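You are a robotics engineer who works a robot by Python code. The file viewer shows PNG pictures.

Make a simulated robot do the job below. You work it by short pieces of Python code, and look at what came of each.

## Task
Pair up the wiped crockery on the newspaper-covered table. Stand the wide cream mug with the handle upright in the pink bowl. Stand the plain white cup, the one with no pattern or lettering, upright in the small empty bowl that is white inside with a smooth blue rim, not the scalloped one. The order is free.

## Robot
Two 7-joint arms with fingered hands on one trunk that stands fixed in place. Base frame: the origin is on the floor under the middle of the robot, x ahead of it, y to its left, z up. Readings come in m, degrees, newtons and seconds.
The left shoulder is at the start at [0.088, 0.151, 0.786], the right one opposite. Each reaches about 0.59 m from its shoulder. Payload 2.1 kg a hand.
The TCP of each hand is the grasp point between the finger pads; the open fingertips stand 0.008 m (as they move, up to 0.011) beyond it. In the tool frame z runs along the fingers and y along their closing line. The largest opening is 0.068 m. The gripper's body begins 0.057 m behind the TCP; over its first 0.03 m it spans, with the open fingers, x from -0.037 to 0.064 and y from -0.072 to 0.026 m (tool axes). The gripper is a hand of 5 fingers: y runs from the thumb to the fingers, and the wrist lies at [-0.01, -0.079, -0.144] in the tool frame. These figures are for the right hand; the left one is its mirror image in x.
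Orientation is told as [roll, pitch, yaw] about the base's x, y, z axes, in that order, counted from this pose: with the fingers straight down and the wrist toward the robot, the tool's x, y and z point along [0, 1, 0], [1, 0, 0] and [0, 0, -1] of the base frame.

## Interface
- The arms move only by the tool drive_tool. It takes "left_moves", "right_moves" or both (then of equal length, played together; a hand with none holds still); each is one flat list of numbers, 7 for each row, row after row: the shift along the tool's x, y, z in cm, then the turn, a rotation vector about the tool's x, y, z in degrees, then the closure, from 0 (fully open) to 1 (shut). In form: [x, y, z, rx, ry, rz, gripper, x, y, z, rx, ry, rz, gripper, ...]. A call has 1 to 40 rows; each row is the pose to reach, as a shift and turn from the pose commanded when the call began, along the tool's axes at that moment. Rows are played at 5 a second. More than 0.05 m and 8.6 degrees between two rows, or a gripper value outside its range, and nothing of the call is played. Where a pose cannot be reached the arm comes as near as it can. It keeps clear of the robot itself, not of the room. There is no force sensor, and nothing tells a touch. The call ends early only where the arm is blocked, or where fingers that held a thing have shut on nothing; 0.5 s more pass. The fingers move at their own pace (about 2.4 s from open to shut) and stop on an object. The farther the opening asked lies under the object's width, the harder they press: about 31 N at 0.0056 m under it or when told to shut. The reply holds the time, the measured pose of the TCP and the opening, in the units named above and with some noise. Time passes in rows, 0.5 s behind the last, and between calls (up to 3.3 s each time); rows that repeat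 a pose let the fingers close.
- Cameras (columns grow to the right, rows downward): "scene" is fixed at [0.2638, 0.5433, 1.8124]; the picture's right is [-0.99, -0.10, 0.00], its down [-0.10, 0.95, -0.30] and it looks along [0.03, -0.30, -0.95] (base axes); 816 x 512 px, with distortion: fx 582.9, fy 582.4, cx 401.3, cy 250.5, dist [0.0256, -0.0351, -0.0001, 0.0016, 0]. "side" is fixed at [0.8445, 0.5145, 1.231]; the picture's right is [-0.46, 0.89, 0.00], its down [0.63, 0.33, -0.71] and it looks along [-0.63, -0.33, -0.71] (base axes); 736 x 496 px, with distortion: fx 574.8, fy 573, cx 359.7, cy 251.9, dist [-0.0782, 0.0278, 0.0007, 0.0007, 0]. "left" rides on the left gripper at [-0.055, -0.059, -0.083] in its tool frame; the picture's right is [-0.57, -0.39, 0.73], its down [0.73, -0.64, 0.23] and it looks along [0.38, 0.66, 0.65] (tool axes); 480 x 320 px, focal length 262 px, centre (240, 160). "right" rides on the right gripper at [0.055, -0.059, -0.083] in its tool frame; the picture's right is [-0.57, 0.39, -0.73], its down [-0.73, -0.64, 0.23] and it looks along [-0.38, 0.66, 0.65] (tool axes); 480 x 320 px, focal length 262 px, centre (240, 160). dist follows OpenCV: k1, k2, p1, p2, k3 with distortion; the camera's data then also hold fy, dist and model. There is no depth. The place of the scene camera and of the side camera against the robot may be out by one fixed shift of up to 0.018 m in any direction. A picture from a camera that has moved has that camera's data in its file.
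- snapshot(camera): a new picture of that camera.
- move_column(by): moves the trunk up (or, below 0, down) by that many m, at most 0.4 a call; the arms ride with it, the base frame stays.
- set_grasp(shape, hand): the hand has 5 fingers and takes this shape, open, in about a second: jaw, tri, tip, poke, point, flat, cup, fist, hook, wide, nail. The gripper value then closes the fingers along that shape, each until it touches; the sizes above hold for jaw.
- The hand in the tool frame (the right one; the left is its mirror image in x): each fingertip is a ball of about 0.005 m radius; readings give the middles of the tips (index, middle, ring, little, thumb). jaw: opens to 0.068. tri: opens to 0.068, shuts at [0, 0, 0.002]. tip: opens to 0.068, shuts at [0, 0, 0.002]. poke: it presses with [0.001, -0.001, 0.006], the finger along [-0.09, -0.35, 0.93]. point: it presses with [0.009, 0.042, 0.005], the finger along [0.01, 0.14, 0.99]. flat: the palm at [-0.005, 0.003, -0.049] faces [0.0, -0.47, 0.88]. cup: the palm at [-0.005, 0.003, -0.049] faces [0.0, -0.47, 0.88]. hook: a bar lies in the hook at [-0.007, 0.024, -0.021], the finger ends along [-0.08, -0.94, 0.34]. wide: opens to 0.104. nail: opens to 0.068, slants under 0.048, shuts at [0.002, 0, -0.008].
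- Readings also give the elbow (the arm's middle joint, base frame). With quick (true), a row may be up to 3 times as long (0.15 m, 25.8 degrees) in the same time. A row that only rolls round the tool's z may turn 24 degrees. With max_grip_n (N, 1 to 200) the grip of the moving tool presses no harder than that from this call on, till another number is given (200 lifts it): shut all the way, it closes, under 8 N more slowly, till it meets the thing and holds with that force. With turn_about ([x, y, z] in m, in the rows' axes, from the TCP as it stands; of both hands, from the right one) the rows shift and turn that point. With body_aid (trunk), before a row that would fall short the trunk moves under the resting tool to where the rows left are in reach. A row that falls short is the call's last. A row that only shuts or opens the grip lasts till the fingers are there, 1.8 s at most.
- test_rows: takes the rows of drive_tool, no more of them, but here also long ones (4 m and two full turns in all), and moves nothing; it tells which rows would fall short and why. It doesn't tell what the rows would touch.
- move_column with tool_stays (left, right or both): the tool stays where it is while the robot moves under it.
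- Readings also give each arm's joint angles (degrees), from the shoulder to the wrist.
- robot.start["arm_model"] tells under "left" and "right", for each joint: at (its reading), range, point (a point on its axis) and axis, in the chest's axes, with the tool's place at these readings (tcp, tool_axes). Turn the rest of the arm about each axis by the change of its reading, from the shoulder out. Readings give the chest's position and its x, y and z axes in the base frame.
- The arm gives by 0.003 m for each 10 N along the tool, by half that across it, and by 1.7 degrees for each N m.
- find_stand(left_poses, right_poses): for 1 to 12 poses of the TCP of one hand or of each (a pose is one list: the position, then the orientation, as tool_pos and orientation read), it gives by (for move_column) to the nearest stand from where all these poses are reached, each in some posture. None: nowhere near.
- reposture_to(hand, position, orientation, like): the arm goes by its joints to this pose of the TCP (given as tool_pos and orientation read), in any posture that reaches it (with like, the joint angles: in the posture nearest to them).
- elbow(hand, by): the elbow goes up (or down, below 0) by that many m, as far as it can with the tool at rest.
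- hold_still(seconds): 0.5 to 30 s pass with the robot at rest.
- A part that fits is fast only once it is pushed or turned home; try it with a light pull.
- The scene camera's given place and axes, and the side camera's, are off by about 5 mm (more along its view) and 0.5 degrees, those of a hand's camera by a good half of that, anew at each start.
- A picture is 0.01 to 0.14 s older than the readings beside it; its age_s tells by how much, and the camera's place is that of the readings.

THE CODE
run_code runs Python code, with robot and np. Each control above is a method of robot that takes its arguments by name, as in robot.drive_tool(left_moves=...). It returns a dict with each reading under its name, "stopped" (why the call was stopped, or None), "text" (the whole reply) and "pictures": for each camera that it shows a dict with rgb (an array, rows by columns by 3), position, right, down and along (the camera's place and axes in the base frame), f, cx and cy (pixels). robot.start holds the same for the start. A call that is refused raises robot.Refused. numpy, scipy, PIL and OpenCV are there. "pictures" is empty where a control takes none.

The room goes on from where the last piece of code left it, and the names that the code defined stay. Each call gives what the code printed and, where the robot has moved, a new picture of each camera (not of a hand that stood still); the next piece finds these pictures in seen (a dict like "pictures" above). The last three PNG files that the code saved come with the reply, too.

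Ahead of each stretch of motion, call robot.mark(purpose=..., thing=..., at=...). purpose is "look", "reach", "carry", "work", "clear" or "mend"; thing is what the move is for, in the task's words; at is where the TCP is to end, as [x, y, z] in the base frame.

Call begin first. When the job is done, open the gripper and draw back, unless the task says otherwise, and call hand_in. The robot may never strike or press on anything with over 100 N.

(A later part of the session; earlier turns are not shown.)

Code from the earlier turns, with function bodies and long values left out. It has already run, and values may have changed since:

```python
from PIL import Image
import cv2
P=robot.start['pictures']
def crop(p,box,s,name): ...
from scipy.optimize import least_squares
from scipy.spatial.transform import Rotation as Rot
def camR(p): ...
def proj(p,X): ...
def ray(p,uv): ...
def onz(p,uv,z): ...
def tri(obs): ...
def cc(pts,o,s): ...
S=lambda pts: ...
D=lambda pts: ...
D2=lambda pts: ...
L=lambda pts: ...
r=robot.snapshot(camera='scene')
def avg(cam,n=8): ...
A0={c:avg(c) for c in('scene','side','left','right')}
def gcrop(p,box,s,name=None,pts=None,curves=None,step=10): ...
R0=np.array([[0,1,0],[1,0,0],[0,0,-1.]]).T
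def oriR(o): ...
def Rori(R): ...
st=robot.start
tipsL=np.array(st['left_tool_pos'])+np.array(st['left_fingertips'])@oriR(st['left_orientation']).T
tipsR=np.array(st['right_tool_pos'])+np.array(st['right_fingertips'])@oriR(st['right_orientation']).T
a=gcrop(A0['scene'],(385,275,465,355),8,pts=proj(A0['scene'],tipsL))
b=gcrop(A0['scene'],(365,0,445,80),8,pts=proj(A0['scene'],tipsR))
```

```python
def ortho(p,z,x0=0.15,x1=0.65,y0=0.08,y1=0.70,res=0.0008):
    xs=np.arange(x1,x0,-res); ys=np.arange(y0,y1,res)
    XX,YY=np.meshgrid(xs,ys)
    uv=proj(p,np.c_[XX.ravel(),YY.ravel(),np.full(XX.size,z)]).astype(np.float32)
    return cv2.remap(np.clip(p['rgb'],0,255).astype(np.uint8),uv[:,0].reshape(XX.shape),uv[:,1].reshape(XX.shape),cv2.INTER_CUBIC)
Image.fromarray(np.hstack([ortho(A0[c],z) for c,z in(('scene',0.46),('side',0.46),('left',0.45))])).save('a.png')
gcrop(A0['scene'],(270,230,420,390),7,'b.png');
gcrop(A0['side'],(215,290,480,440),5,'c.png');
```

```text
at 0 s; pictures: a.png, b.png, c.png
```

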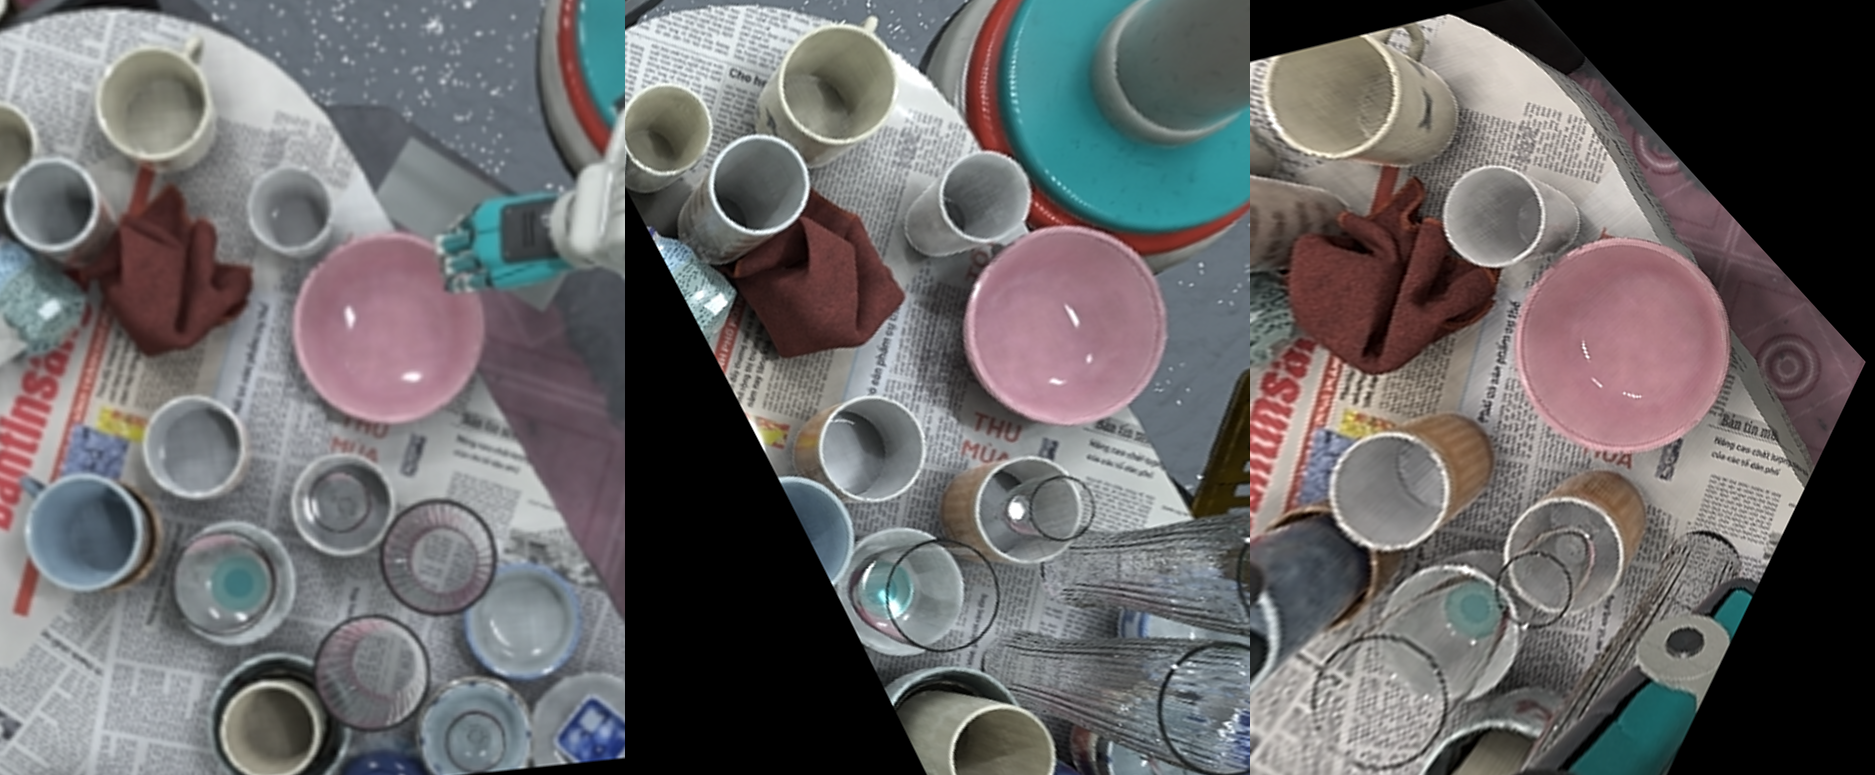

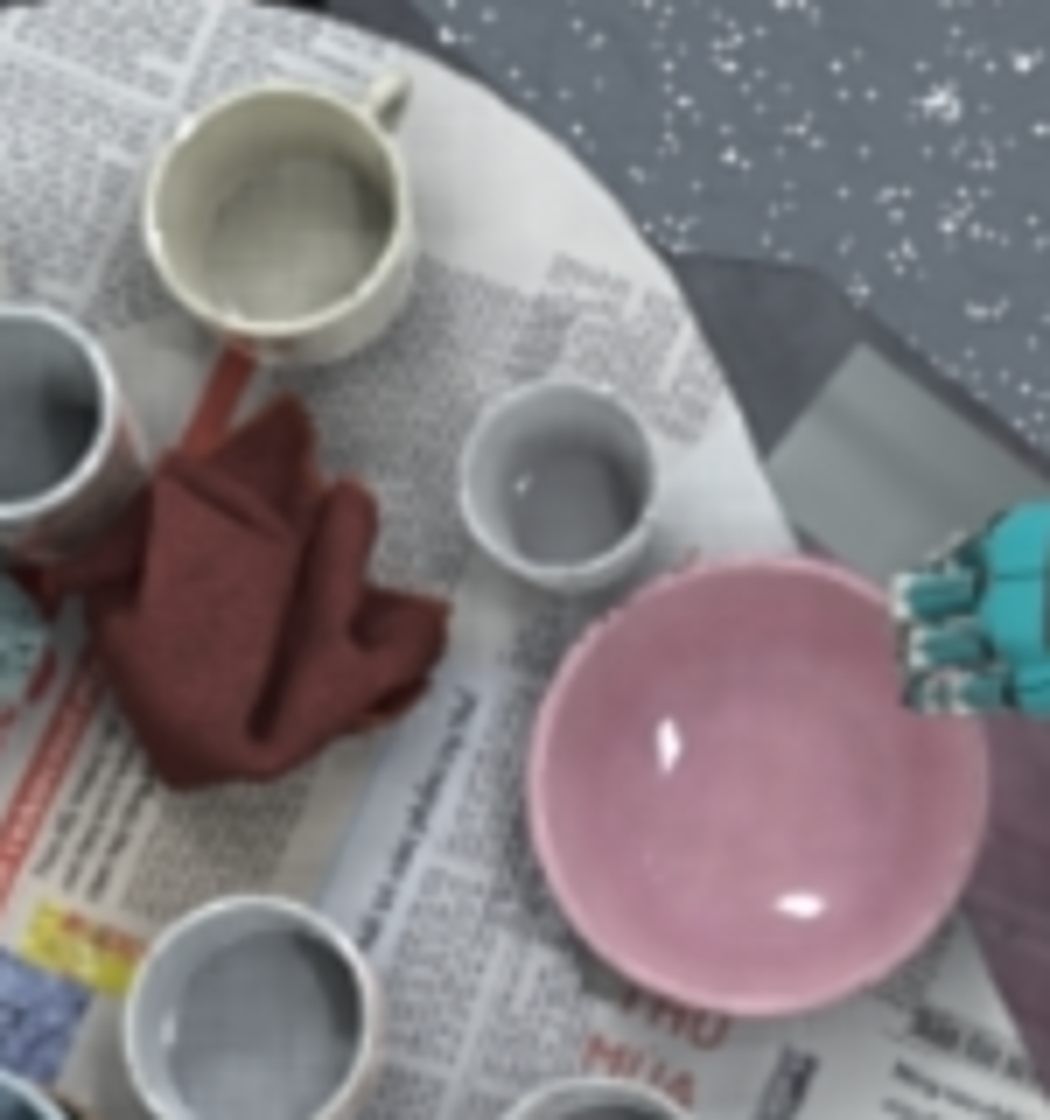

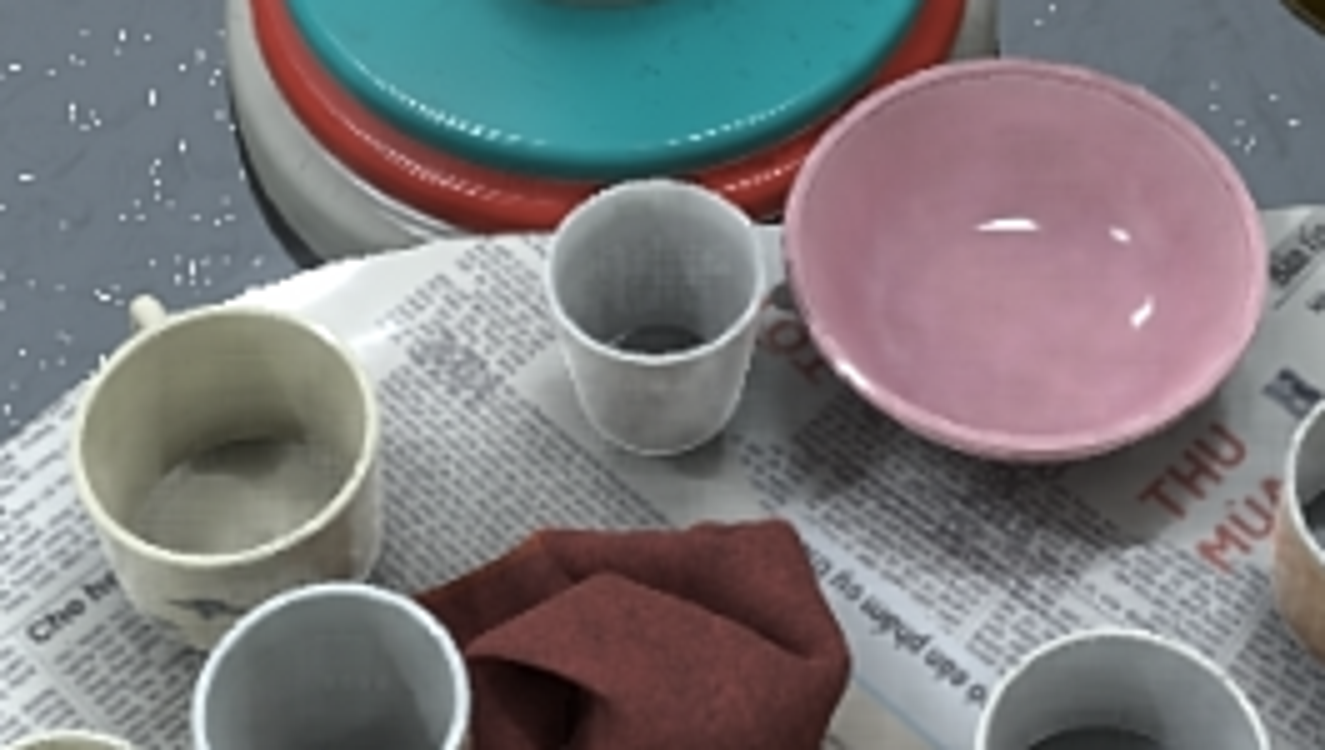

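```python
from scipy.ndimage import map_coordinates, gaussian_filter
def circ(c,n=72):
    t=np.linspace(0,2*np.pi,n,endpoint=False)
    return np.c_[c[0]+c[3]*np.cos(t),c[1]+c[3]*np.sin(t),np.full(n,c[2])]
def fitc(p,uv,z):
    X=onz(p,uv,z); m=X.mean(0)
    r=least_squares(lambda q:np.hypot(X[:,0]-q[0],X[:,1]-q[1])-q[2],[m[0],m[1],0.04],loss='soft_l1',f_scale=0.0005)
    return np.array([r.x[0],r.x[1],z,r.x[2]])
def ridge(p,c,sign=1,w=1.8,n=72,it=2,keep=None):
    g=p['rgb'].astype(float).mean(2); g=gaussian_filter(g,0.6)-gaussian_filter(g,1.8)
    for k in range(it):
        uv=proj(p,circ(c,n)); t=np.roll(uv,-1,0)-np.roll(uv,1,0); nn=np.c_[t[:,1],-t[:,0]]; nn/=np.linalg.norm(nn,axis=1,keepdims=True)
        s=np.linspace(-w,w,37); out=[]
        for a,b in zip(uv,nn):
            q=a+s[:,None]*b
            if q.min()<1 or q[:,0].max()>g.shape[1]-2 or q[:,1].max()>g.shape[0]-2: continue
            if keep is not None and not keep(a): continue
            v=sign*map_coordinates(g,[q[:,1],q[:,0]],order=3); i=v.argmax()
            if 0<i<36 and v[i]>3: out.append(q[i])
        out=np.array(out); c=fitc(p,out,c[2])
    return c,out
Sb=lambda q:cc(q,(270,230),7); Dc=lambda q:cc(q,(215,290),5); L3=lambda q:cc(q,(0,0),3); Sc=lambda q:cc(q,(320,380),7)
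init={
'mug':(0.52,1,{'scene':Sb([(152,215),(275,88),(355,115),(400,205),(275,328),(190,292)]),'side':Dc([(80,440),(225,312),(372,425),(205,562),(120,355),(330,340),(325,520),(115,525)]),'left':L([(648,135),(700,190),(790,165),(850,95),(873,20),(665,65)])}),
'cup':(0.525,1,{'scene':Sb([(465,482),(560,385),(653,480),(560,575)]),'side':Dc([(552,270),(655,183),(760,268),(658,358)]),'left':L([(697,415),(760,485),(860,440),(893,370),(825,305),(740,335)])}),
'ram1':(0.51,1,{'scene':S([(274,627),(342,555),(410,622),(342,696)]),'side':D([(922,725),(1030,627),(1153,735),(1045,838)]),'left':L([(322,665),(400,572),(447,640),(370,733)])}),
'ram2':(0.51,1,{'scene':Sc([(125,158),(245,35),(367,160),(245,287)]),'side':D2([(130,510),(225,427),(348,522),(250,612)]),'left':L([(378,915),(455,823),(525,910),(452,1015)])}),
'tall':(0.55,1,{'scene':S([(143,280),(205,218),(267,280),(205,340)]),'side':D([(300,685),(410,592),(513,680),(405,782)]),'left':L([(403,210),(490,103),(528,150),(440,252)])}),
'g1':(0.64,-1,{'scene':Sc([(325,320),(468,172),(610,322),(468,472)]),'side':D2([(388,150),(490,82),(637,200),(540,267)])}),
'g2':(0.64,-1,{'scene':Sc([(120,612),(265,457),(410,615),(265,770)]),'side':D2([(600,345),(700,265),(868,400),(765,480)])}),
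'shot':(0.53,-1,{'scene':Sc([(168,150),(240,75),(312,150),(240,227)]),'side':D2([(192,455),(250,405),(324,465),(265,515)]),'left':L([(347,915),(392,852),(437,910),(388,973)])}),
'g3':(0.55,-1,{'scene':S([(283,828),(355,752),(427,828),(355,905)]),'side':D2([(238,725),(350,625),(488,750),(375,857)]),'left':L([(158,850),(218,757),(268,835),(208,930)])}),
}
OBS={}
for n,(z,sg,d) in init.items():
    for c,uv in d.items():
        c0=fitc(A0[c],uv,z); c1,o=ridge(A0[c],c0,sg); OBS[n,c]=o; print(n,c,c0,c1,len(o))
gcrop(A0['scene'],(240,230,450,500),4,'a.png',curves=[o for (n,c),o in OBS.items() if c=='scene']);
gcrop(A0['side'],(215,270,680,496),3,'b.png',curves=[o for (n,c),o in OBS.items() if c=='side']);
gcrop(A0['left'],(190,0,450,280),4,'c.png',curves=[o for (n,c),o in OBS.items() if c=='left']);
```

```text
mug scene [0.5162 0.1788 0.52   0.0409] [0.516  0.1781 0.52   0.0419] 72
mug side [0.5081 0.1763 0.52   0.0423] [0.5074 0.175  0.52   0.0428] 71
mug left [0.5154 0.1744 0.52   0.0436] [0.5166 0.1741 0.52   0.0433] 51
cup scene [0.4106 0.2618 0.525  0.0308] [0.4097 0.2603 0.525  0.0318] 72
cup side [0.4025 0.2604 0.525  0.0317] [0.403  0.2602 0.525  0.0322] 71
cup left [0.4045 0.2576 0.525  0.0322] [0.4049 0.2577 0.525  0.0322] 72
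ram1 scene [0.4864 0.4415 0.51   0.0376] [0.4863 0.4407 0.51   0.0377] 72
ram1 side [0.4782 0.4432 0.51   0.0384] [0.4777 0.4433 0.51   0.0386] 72
ram1 left [0.4849 0.4444 0.51   0.0387] [0.4865 0.4445 0.51   0.0391] 72
ram2 scene [0.3711 0.4863 0.51   0.0375] [0.3715 0.4849 0.51   0.038 ] 72
ram2 side [0.3621 0.4896 0.51   0.0388] [0.3608 0.4892 0.51   0.0387] 71
ram2 left [0.3666 0.488  0.51   0.0378] [0.367  0.4888 0.51   0.039 ] 71
tall scene [0.5841 0.2653 0.55   0.0347] [0.5857 0.2627 0.55   0.0331] 72
tall side [0.5779 0.2617 0.55   0.0338] [0.5779 0.2607 0.55   0.0339] 72
tall left [0.5897 0.2614 0.55   0.0345] [0.5914 0.2613 0.55   0.0345] 72
g1 scene [0.2944 0.528  0.64   0.0393] [0.2948 0.5283 0.64   0.0392] 72
g1 side [0.2784 0.5348 0.64   0.041 ] [0.2787 0.5346 0.64   0.0405] 61
g2 scene [0.3404 0.6081 0.64   0.0392] [0.3412 0.6086 0.64   0.0399] 70
g2 side [0.327  0.6169 0.64   0.041 ] [0.3274 0.6166 0.64   0.0405] 69
shot scene [0.3716 0.4846 0.53   0.0222] [0.3724 0.4838 0.53   0.0228] 62
shot side [0.3496 0.4889 0.53   0.0233] [0.3502 0.489  0.53   0.023 ] 72
shot left [0.3753 0.498  0.53   0.0239] [0.376  0.4992 0.53   0.0238] 68
g3 scene [0.4571 0.5458 0.55   0.0376] [0.4585 0.5459 0.55   0.0381] 64
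g3 side [0.4484 0.5516 0.55   0.0395] [0.4486 0.5513 0.55   0.0392] 72
g3 left [0.4571 0.5532 0.55   0.0398] [0.4575 0.5542 0.55   0.0398] 71
at 0 s; pictures: a.png, b.png, c.png
```

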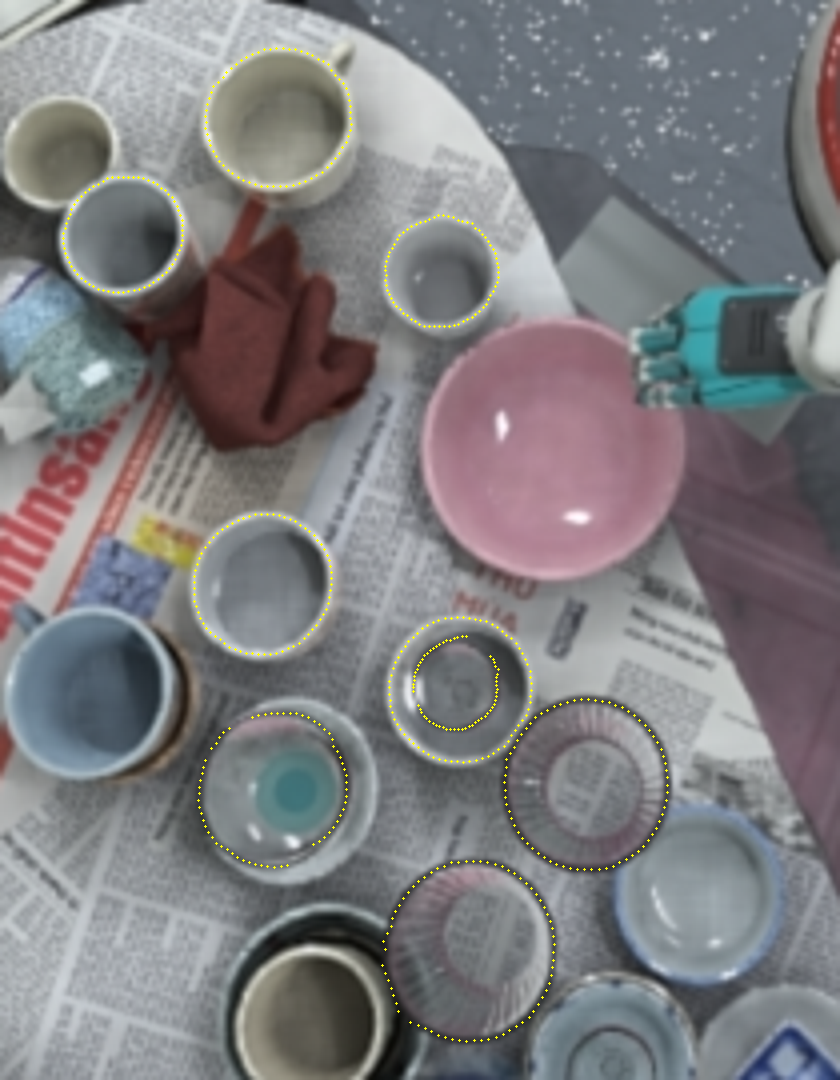

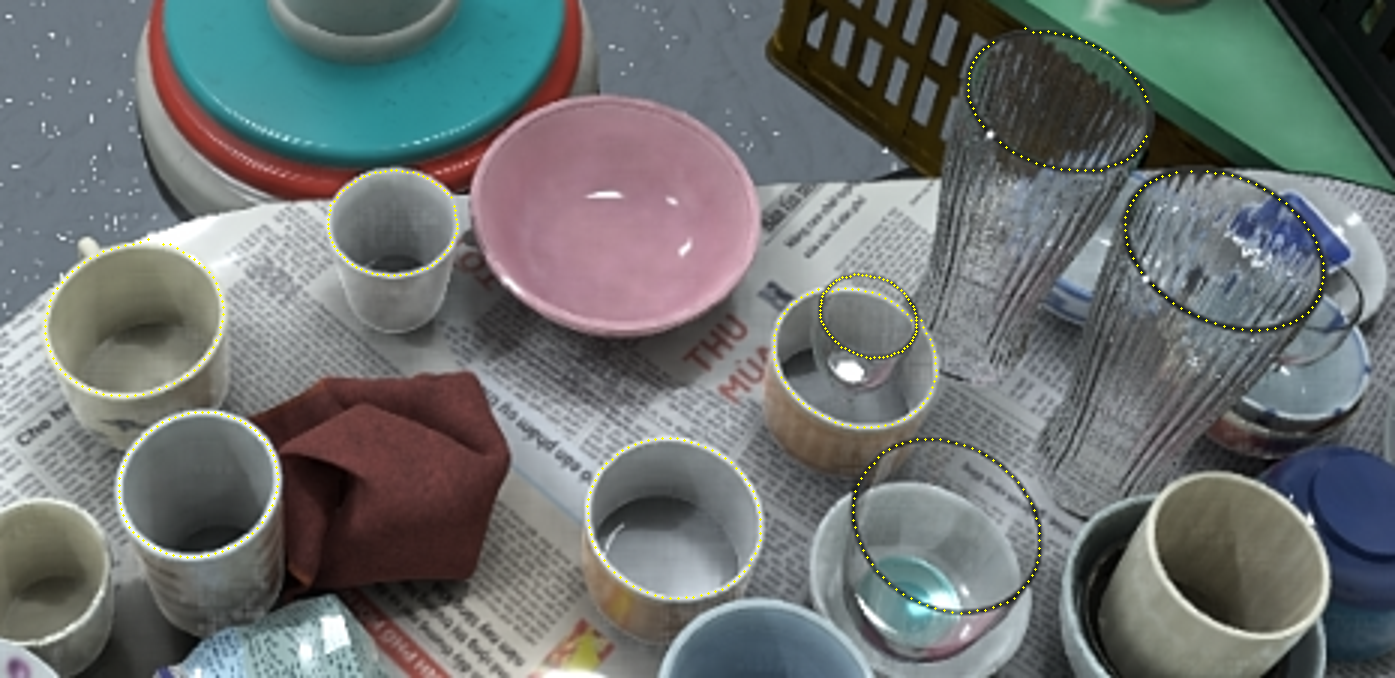

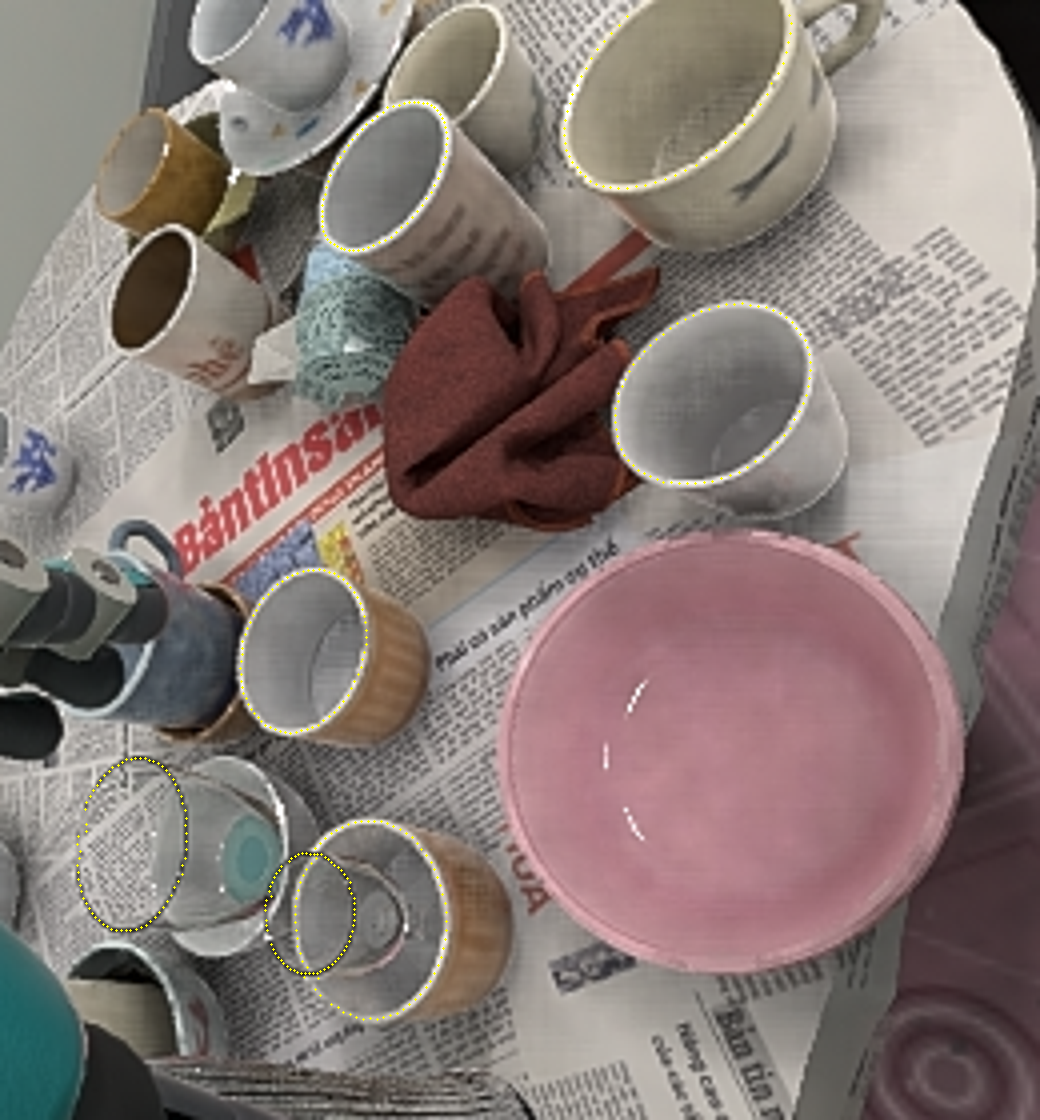

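```python
def adj(p,dt,dr):
    q=dict(p); R=Rot.from_rotvec(dr).as_matrix()
    q['position']=p['position']+dt
    for k in('right','down','along'): q[k]=R@p[k]
    return q
def adjL(p,x):  # correction in the camera's own axes
    C=camR(p); return adj(p,C.T@x[:3],C.T@x[3:6])
def o2uv(c,z,q): return proj(A0[c],[0.65-q[0]*0.0008,0.08+q[1]*0.0008,z])[0]
TF=[[('scene',o2uv('scene',.46,(262,303))),('left',o2uv('left',.45,(265,302)))],
    [('scene',o2uv('scene',.46,(335,437))),('side',o2uv('side',.46,(341,442)))],
    [('scene',o2uv('scene',.46,(277,113))),('left',o2uv('left',.45,(278,102)))],
    [('scene',o2uv('scene',.46,(408,474))),('left',o2uv('left',.45,(414,479)))],
    [('scene',o2uv('scene',.46,(99,405))),('left',o2uv('left',.45,(96,409)))],
    [('scene',o2uv('scene',.46,(419,436))),('side',o2uv('side',.46,(427,439)))]]
KP=[('side',cc(q,(425,110),8),X) for q,X in zip([(150,520),(217,552),(285,555),(365,497)],tipsL)]
KP+=[('side',cc(q,(45,30),8),tipsR[i]) for q,i in [((240,570),0),((195,568),1),((530,380),4)]]
KP+=[('scene',cc(q,(365,0),8),tipsR[i]) for q,i in [((128,413),0),((430,427),4)]]
VIEWS={'scene':A0['scene'],'side':A0['side'],'left':A0['left']}
def cams(x):
    C={}
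    for k,p in VIEWS.items():
        C[k]=adj(p,x[0:3]+x[3:6],x[6:9]) if k=='scene' else adj(p,x[0:3]+x[9:12],x[12:15]) if k=='side' else adjL(p,x[15:21])
    return C
def BA(z0):
    names=sorted({n for n,c in OBS})
    x0=[0]*21+[0.45]
    for n in names:
        c=[c for m,c in OBS if m==n][0]; x0+=list(fitc(VIEWS[c],OBS[n,c],z0[n]))
    def res(x,rep=False):
        C=cams(x); r=[x[:3]/0.009,x[3:6]/0.004,x[6:9]/np.radians(.35),x[9:12]/0.004,x[12:15]/np.radians(.35),x[15:18]/0.002,x[18:21]/np.radians(.2)]
        for (n,c),o in OBS.items():
            i=22+4*names.index(n); q=x[i:i+4]; X=onz(C[c],o,q[2]); d=X[:,:2]-q[:2]; a=np.arctan2(d[:,1],d[:,0])
            f=lambda a:proj(C[c],np.c_[q[0]+q[3]*np.cos(a),q[1]+q[3]*np.sin(a),np.full(len(a),q[2])])
            u=f(a); t=f(a+0.01)-u; t/=np.linalg.norm(t,axis=1,keepdims=True); e=(o-u)[:,0]*t[:,1]-(o-u)[:,1]*t[:,0]
            r.append(e/0.35*np.sqrt(6/max(len(o),6)))
            if rep: print(n,c,'rms %.2f mean %.2f'%(np.sqrt((e**2).mean()),e.mean()))
        for f in TF:
            X=np.mean([onz(C[c],uv,x[21])[0] for c,uv in f],0)
            for c,uv in f:
                r.append((proj(C[c],X)[0]-uv)/0.8)
        for c,uv,X in KP:
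            r.append((proj(C[c],X)[0]-uv)/1.5)
            if rep: print(c,r[-1]*1.5)
        return np.concatenate(r)
    s=least_squares(res,np.array(x0,float),x_scale=0.001); res(s.x,True)
    sd=np.sqrt(np.diag(np.linalg.inv(s.jac.T@s.jac)))
    print(s.x[:21].reshape(-1,3),'table',s.x[21],sd[21])
    O={n:s.x[22+4*i:26+4*i] for i,n in enumerate(names)}
    for i,n in enumerate(names): print(n,O[n],sd[22+4*i:26+4*i])
    return s.x,O
Z0={n:v[0] for n,v in init.items()}
XB,O=BA(Z0); C=cams(XB)
```

```text
mug scene rms 0.15 mean -0.01
mug side rms 0.28 mean 0.02
mug left rms 0.19 mean -0.04
cup scene rms 0.20 mean -0.06
cup side rms 0.18 mean 0.03
cup left rms 0.16 mean 0.02
ram1 scene rms 0.17 mean 0.03
ram1 side rms 0.16 mean 0.03
ram1 left rms 0.14 mean -0.08
ram2 scene rms 0.18 mean -0.03
ram2 side rms 0.32 mean 0.04
ram2 left rms 0.35 mean -0.00
tall scene rms 0.11 mean -0.00
tall side rms 0.11 mean 0.04
tall left rms 0.17 mean -0.07
g1 scene rms 0.15 mean 0.06
g1 side rms 0.25 mean -0.06
g2 scene rms 0.34 mean -0.18
g2 side rms 0.22 mean 0.13
shot scene rms 0.43 mean -0.20
shot side rms 0.19 mean 0.10
shot left rms 0.20 mean 0.05
g3 scene rms 0.38 mean 0.12
g3 side rms 0.16 mean -0.03
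g3 left rms 0.33 mean -0.08
side [0.412  1.3021]
side [0.2691 0.7473]
side [0.0192 0.4739]
side [-0.8785  1.4452]
side [0.5168 0.9109]
side [-0.1517  0.2046]
side [-0.1989 -0.1812]
scene [ 0.89   -0.4023]
scene [ 0.4742 -1.3577]
[[-0.0066 -0.0005 -0.0015]
 [-0.0016  0.003   0.0073]
 [-0.0023 -0.0014  0.0004]
 [ 0.0003 -0.0031 -0.0076]
 [ 0.0009 -0.0022  0.0049]
 [ 0.0021 -0.0005  0.005 ]
 [ 0.0002  0.0016  0.0027]] table 0.4551543915347961 0.002609375466880005
cup [0.4047 0.2581 0.5232 0.0319] [0.0014 0.001  0.0019 0.0002]
g1 [0.2882 0.5282 0.645  0.0393] [0.0017 0.0013 0.0017 0.0002]
g2 [0.3346 0.6085 0.6443 0.0396] [0.0018 0.0015 0.0018 0.0002]
g3 [0.452  0.5457 0.5544 0.0383] [0.0017 0.0014 0.0019 0.0002]
mug [0.5104 0.1767 0.5229 0.0421] [0.0013 0.0012 0.002  0.0002]
ram1 [0.4805 0.44   0.5144 0.0378] [0.0016 0.0012 0.002  0.0002]
ram2 [0.3652 0.4844 0.5132 0.038 ] [0.0016 0.0013 0.002  0.0002]
shot [0.3652 0.4845 0.5478 0.0222] [0.0016 0.0012 0.0018 0.0002]
tall [0.58   0.2619 0.5548 0.0332] [0.0014 0.0011 0.0019 0.0002]
at 0 s; pictures: none, as the robot has not moved
```

```python
def fitmulti(obs,z0):
    c0=fitc(obs[0][0],obs[0][1],z0)
    def res(q):
        r=[]
        for p,o in obs:
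            X=onz(p,o,q[2]); r.append(np.hypot(X[:,0]-q[0],X[:,1]-q[1])-q[3])
        return np.concatenate(r)
    s=least_squares(res,c0,loss='soft_l1',f_scale=0.0007); return s.x,np.sqrt((s.fun**2).mean())
O['pink'],e=fitmulti([(C['scene'],Sb([(530,785),(760,555),(990,785),(760,1013),(597,622),(597,947),(922,947)])),(C['side'],Dc([(785,230),(1010,58),(1268,275),(1040,452),(870,95),(1180,115)])),(C['left'],L([(580,750),(812,532),(1044,750),(815,972)]))],0.5); print(O['pink'],e)
for z in(0.48,0.49,0.50): print(fitc(C['scene'],Sc([(512,515),(665,355),(815,515),(665,676),(557,630),(772,625),(772,400)]),z))
gcrop(A0['left'],(330,60,420,150),10,'a.png');
gcrop(A0['side'],(545,310,690,420),9,'b.png');
gcrop(A0['side'],(310,315,385,390),12,'c.png');
```

```text
[0.33   0.3464 0.5015 0.0742] 0.0004193046391189979
[0.2259 0.5756 0.48   0.0469]
[0.2261 0.5754 0.49   0.0465]
[0.2263 0.5752 0.5    0.0462]
at 0 s; pictures: a.png, b.png, c.png
```

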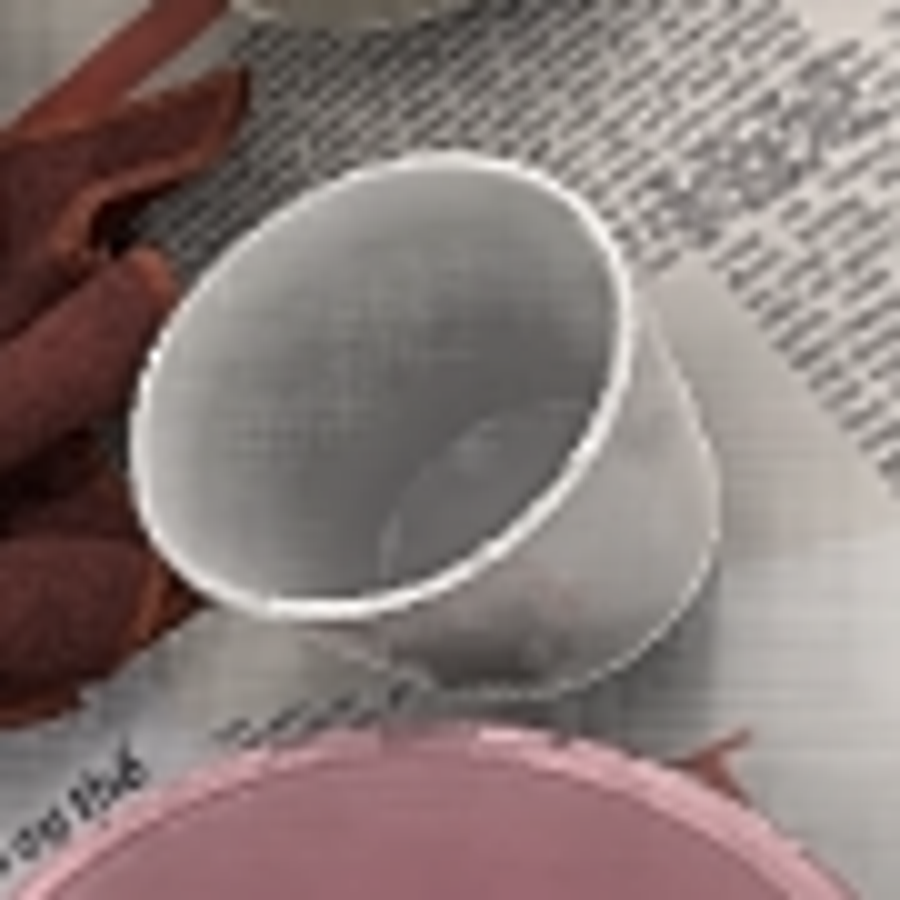

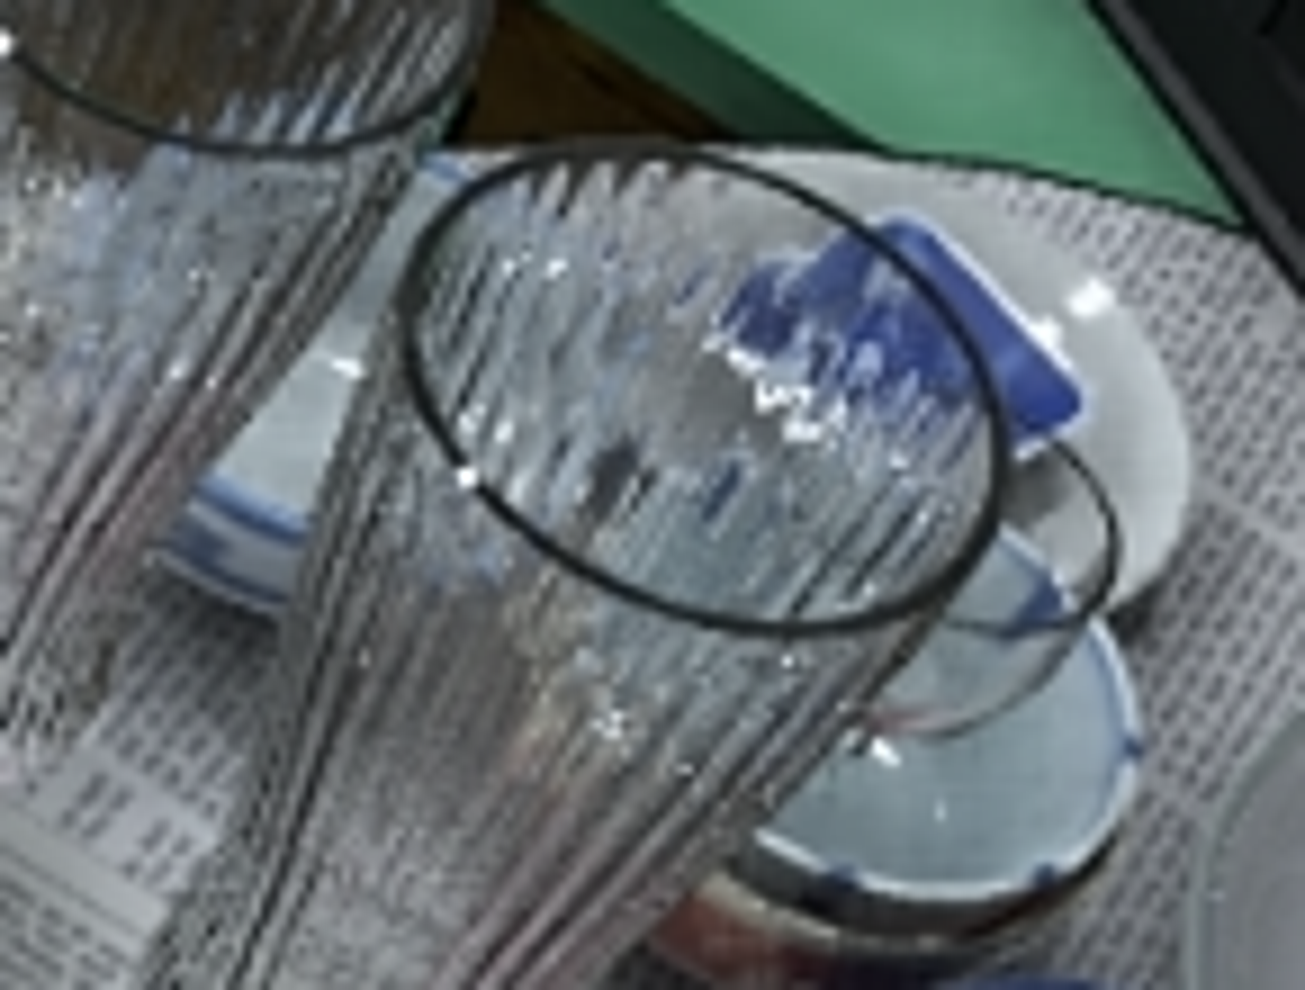

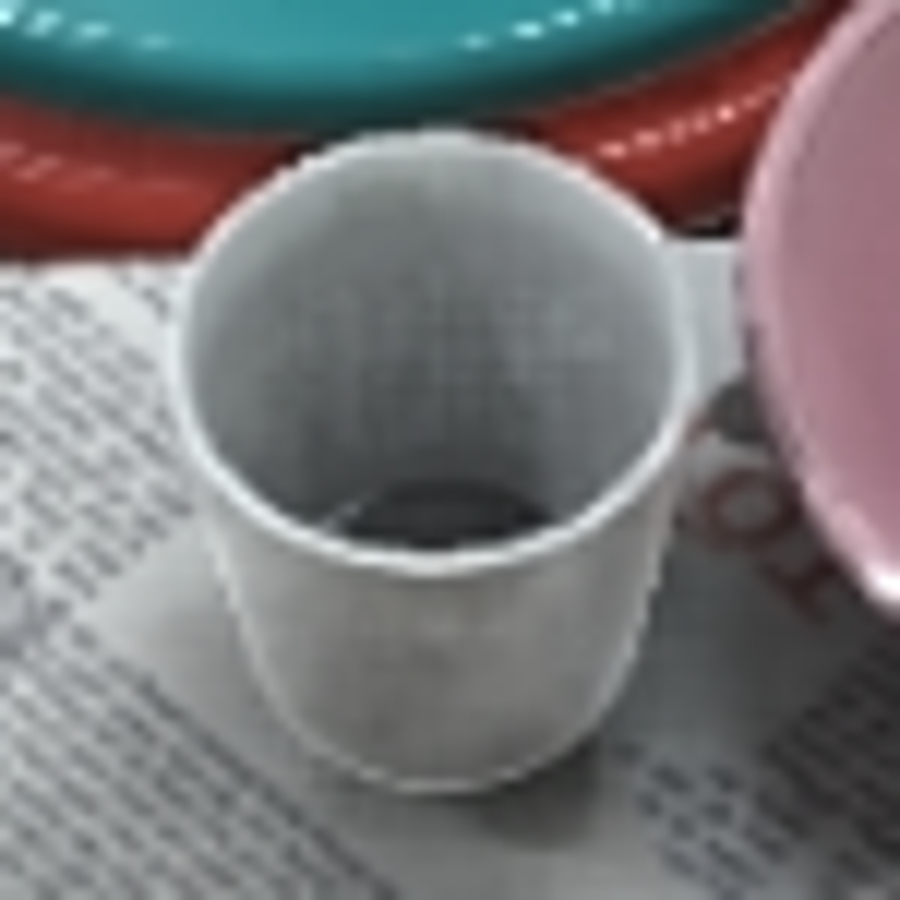

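```python
Db=lambda q:cc(q,(545,310),9)
O['blue'],e=fitmulti([(C['scene'],Sc([(520,515),(665,363),(807,515),(665,668),(562,625),(767,620),(767,405)])),(C['side'],Db([(205,490),(250,510),(295,532),(425,162),(460,178)]))],0.49); print('blue',O['blue'],e)
O['scal'],e=fitmulti([(C['scene'],Sc([(370,815),(515,668),(652,828),(415,715),(615,715)])),(C['side'],Db([(765,835),(840,878),(950,897),(1045,877),(1135,745),(1100,630),(1010,530)]))],0.5); print('scal',O['scal'],e)
O['shot2'],e=fitmulti([(C['scene'],Sc([(433,835),(510,750),(587,835),(510,918)])),(C['side'],Db([(1050,440),(1112,540),(1085,610),(1010,630),(950,620)]))],0.55); print('shot2',O['shot2'],e)
print('smallcream',fitmulti([(C['scene'],S([(87,193),(141,140),(196,193),(135,247)])),(C['side'],D([(83,805),(195,708),(288,800),(175,895)])),(C['left'],L([(468,95),(555,6),(585,45),(540,115)]))],0.52))
# cup / mug bottom outlines
for z in(0.455,0.46,0.465,0.47):
    X=onz(C['side'],cc([(440,795),(330,760),(560,755)],(310,315),12),z); Y=onz(C['left'],cc([(722,500),(660,635),(520,700)],(330,60),10),z)
    print(z,'cup',np.hypot(*(X[:,:2]-O['cup'][:2]).T),np.hypot(*(Y[:,:2]-O['cup'][:2]).T))
    X=onz(C['side'],Dc([(190,648),(150,628)]),z); Y=onz(C['left'],L([(917,130),(880,200),(800,248)]),z)
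    print(z,'mug',np.hypot(*(X[:,:2]-O['mug'][:2]).T),np.hypot(*(Y[:,:2]-O['mug'][:2]).T))
    X=onz(C['side'],Db([(160,562),(220,598),(275,618)]),z); print(z,'blue',np.hypot(*(X[:,:2]-O['blue'][:2]).T))
    X=onz(C['side'],cc([(440,482)],(310,315),12),z); Y=onz(C['left'],cc([(385,545),(440,445),(550,403)],(330,60),10),z)
    print(z,'cup in',np.hypot(*(X[:,:2]-O['cup'][:2]).T),np.hypot(*(Y[:,:2]-O['cup'][:2]).T))
print('handle',tri([(C['scene'],Sb([395,82])),(C['side'],Dc([142,303]))]))
print('tape',tri([(C['scene'],np.array([537,457])),(C['side'],np.array([601,244]))]))
print('phone',tri([(C['scene'],np.array([592,369])),(C['side'],np.array([522,167]))]))
gcrop(A0['scene'],(450,290,700,512),4,'a.png');
gcrop(A0['side'],(420,0,736,380),3,'b.png');
```

```text
blue [0.2263 0.5752 0.4991 0.0441] 0.0004509450322585935
scal [0.2629 0.6649 0.5112 0.0416] 0.0005054577505880252
shot2 [0.2629 0.6644 0.5558 0.0221] 0.00019193053608303147
smallcream (array([0.6332, 0.2093, 0.5191, 0.0321]), np.float64(0.0009684793349163352))
0.455 cup [0.0215 0.0215 0.022 ] [0.023  0.0211 0.0227]
0.455 mug [0.0355 0.0378] [0.0361 0.0319 0.0328]
0.455 blue [0.03   0.0293 0.0297]
0.455 cup in [0.0269] [0.026  0.0281 0.0254]
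0.46 cup [0.0247 0.0239 0.0244] [0.0241 0.0236 0.0243]
0.46 mug [0.0376 0.0389] [0.0374 0.0356 0.0358]
0.46 blue [0.0335 0.0331 0.0333]
0.46 cup in [0.0234] [0.0235 0.0249 0.023 ]
0.465 cup [0.0278 0.0264 0.0269] [0.0255 0.0261 0.026 ]
0.465 mug [0.0398 0.0403] [0.0392 0.0393 0.0389]
0.465 blue [0.0372 0.0369 0.0369]
0.465 cup in [0.02] [0.0211 0.0218 0.0207]
0.47 cup [0.0309 0.0291 0.0295] [0.0271 0.0286 0.0279]
0.47 mug [0.042  0.0418] [0.0413 0.0431 0.0422]
0.47 blue [0.0408 0.0407 0.0406]
0.47 cup in [0.0166] [0.0189 0.0187 0.0185]
handle (array([0.48  , 0.1253, 0.5111]), [array([-0.1, -0.4]), array([0.6, 0.2])])
tape (array([-0.0372,  0.5559,  0.4831]), [array([ 0. , -0.1]), array([0.1, 0. ])])
phone (array([-0.1416,  0.3633,  0.5238]), [array([0. , 0.6]), array([-0.6, -0.2])])
at 0 s; pictures: a.png, b.png
```

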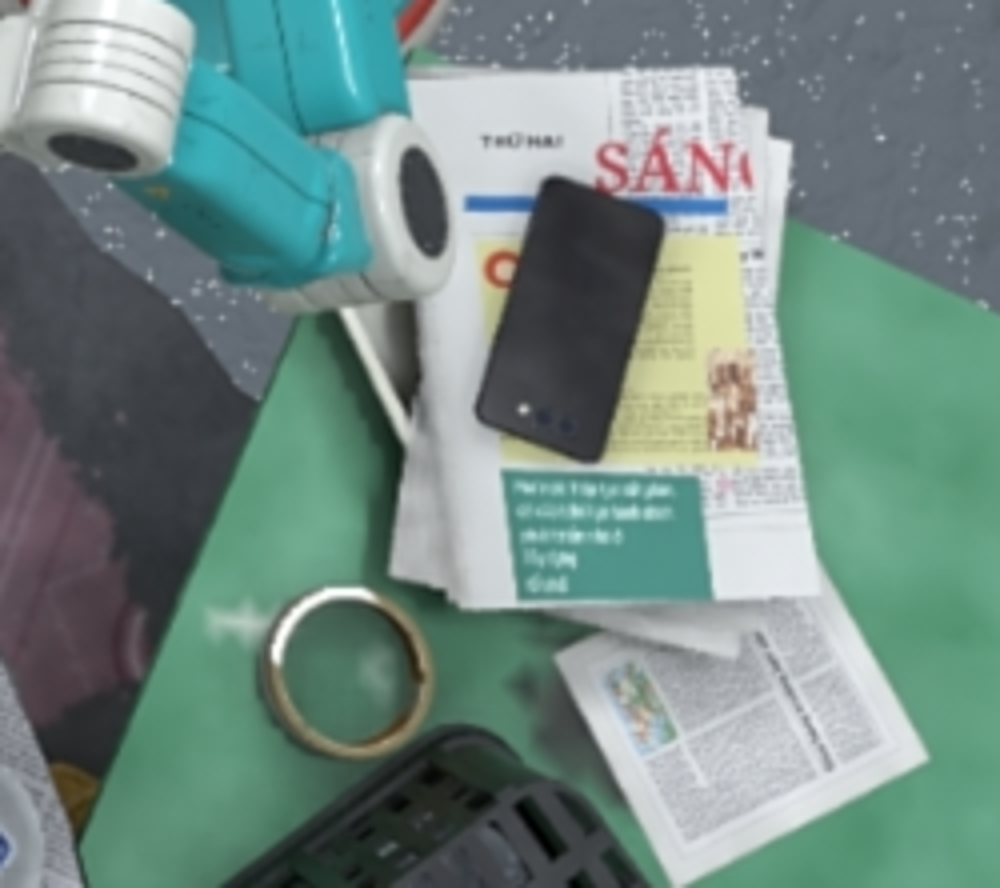

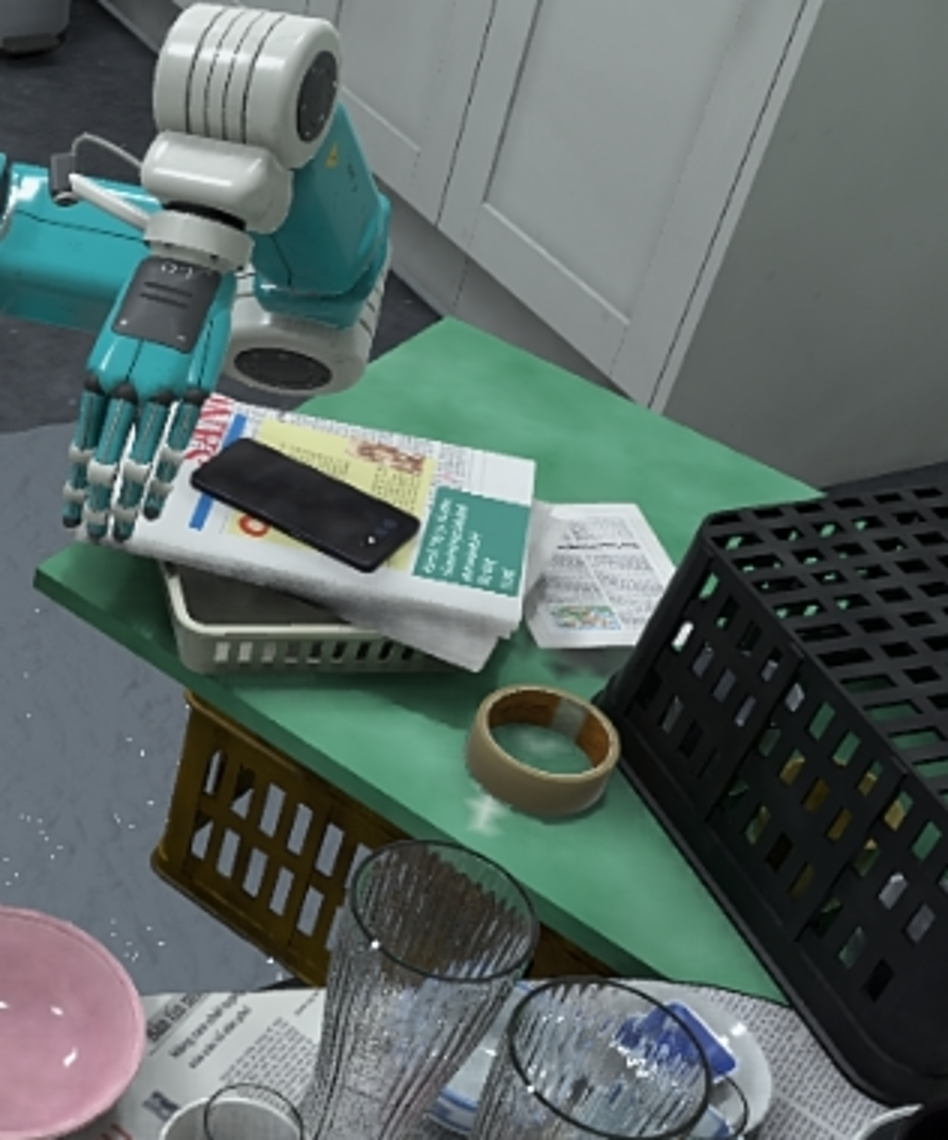

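```python
def totool(p,pos,ori,mirror=False):
    R=oriR(ori); q=dict(p); M=np.diag([-1,1,1.]) if mirror else np.eye(3)
    q['position']=M@R.T@(p['position']-np.array(pos))
    for k in('right','down','along'): q[k]=M@R.T@p[k]
    return q
lt=totool(C['left'],st['left_tool_pos'],st['left_orientation'])
sr=totool(C['side'],st['right_tool_pos'],st['right_orientation'],True)
for n,a,b in[('iMCP',(385,420),(235,247)),('iPIP',(572,412),(257,412)),('iDIP',(648,426),(258,502)),('itip',(688,460),(240,565)),('tMCP',(640,850),(455,250)),('tIP',(850,890),(520,315)),('ttip',(945,950),(530,382)),('tCMC',(240,700),(400,125))]:
    print(n,tri([(lt,L3(a)),(sr,cc(b,(45,30),8))]))
print(lt['position'])
poses=[[0.5104,0.1767,0.51,0,0,0],[0.33,0.3464,0.515,0,0,20],[0.4047,0.2581,0.505,0,0,35],[0.2263,0.5752,0.51,0,0,35],[0.21,0.585,0.60,0,0,35],[0.2,0.58,0.73,0,0,35]]
for p in poses:
    r=robot.find_stand(left_poses=[p]); print(p,r['text'])
```

```text
iMCP (array([-0.0085,  0.0178, -0.0538]), [array([-5.8,  0.6]), array([0.8, 1. ])])
iPIP (array([-0.0119,  0.0277, -0.0278]), [array([-1.4,  0.1]), array([0.3, 0.3])])
iDIP (array([-0.0109,  0.0332, -0.012 ]), [array([-1.4,  0.1]), array([0.4, 0.3])])
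itip (array([-0.005 ,  0.037 ,  0.0012]), [array([-2.8,  0.3]), array([0.9, 0.6])])
tMCP (array([-0.0042, -0.0291, -0.0328]), [array([ 1.9, -0.4]), array([-0.2, -0.3])])
tIP (array([-0.0082, -0.0368, -0.0158]), [array([-2.6,  0.1]), array([0.5, 0.2])])
ttip (array([-0.0007, -0.041 ,  0.0027]), [array([-6. , -0.4]), array([1.2, 0.5])])
tCMC (array([-0.0118, -0.0207, -0.0645]), [array([10.3, -2.7]), array([-0.5, -1.2])])
[-0.0565 -0.0563 -0.079 ]
[0.5104, 0.1767, 0.51, 0, 0, 0] by: 0.0
[0.33, 0.3464, 0.515, 0, 0, 20] by: 0.0
[0.4047, 0.2581, 0.505, 0, 0, 35] by: 0.0
[0.2263, 0.5752, 0.51, 0, 0, 35] by: None
[0.21, 0.585, 0.6, 0, 0, 35] by: None
[0.2, 0.58, 0.73, 0, 0, 35] by: 0.1
at 0 s; pictures: scene, side
```

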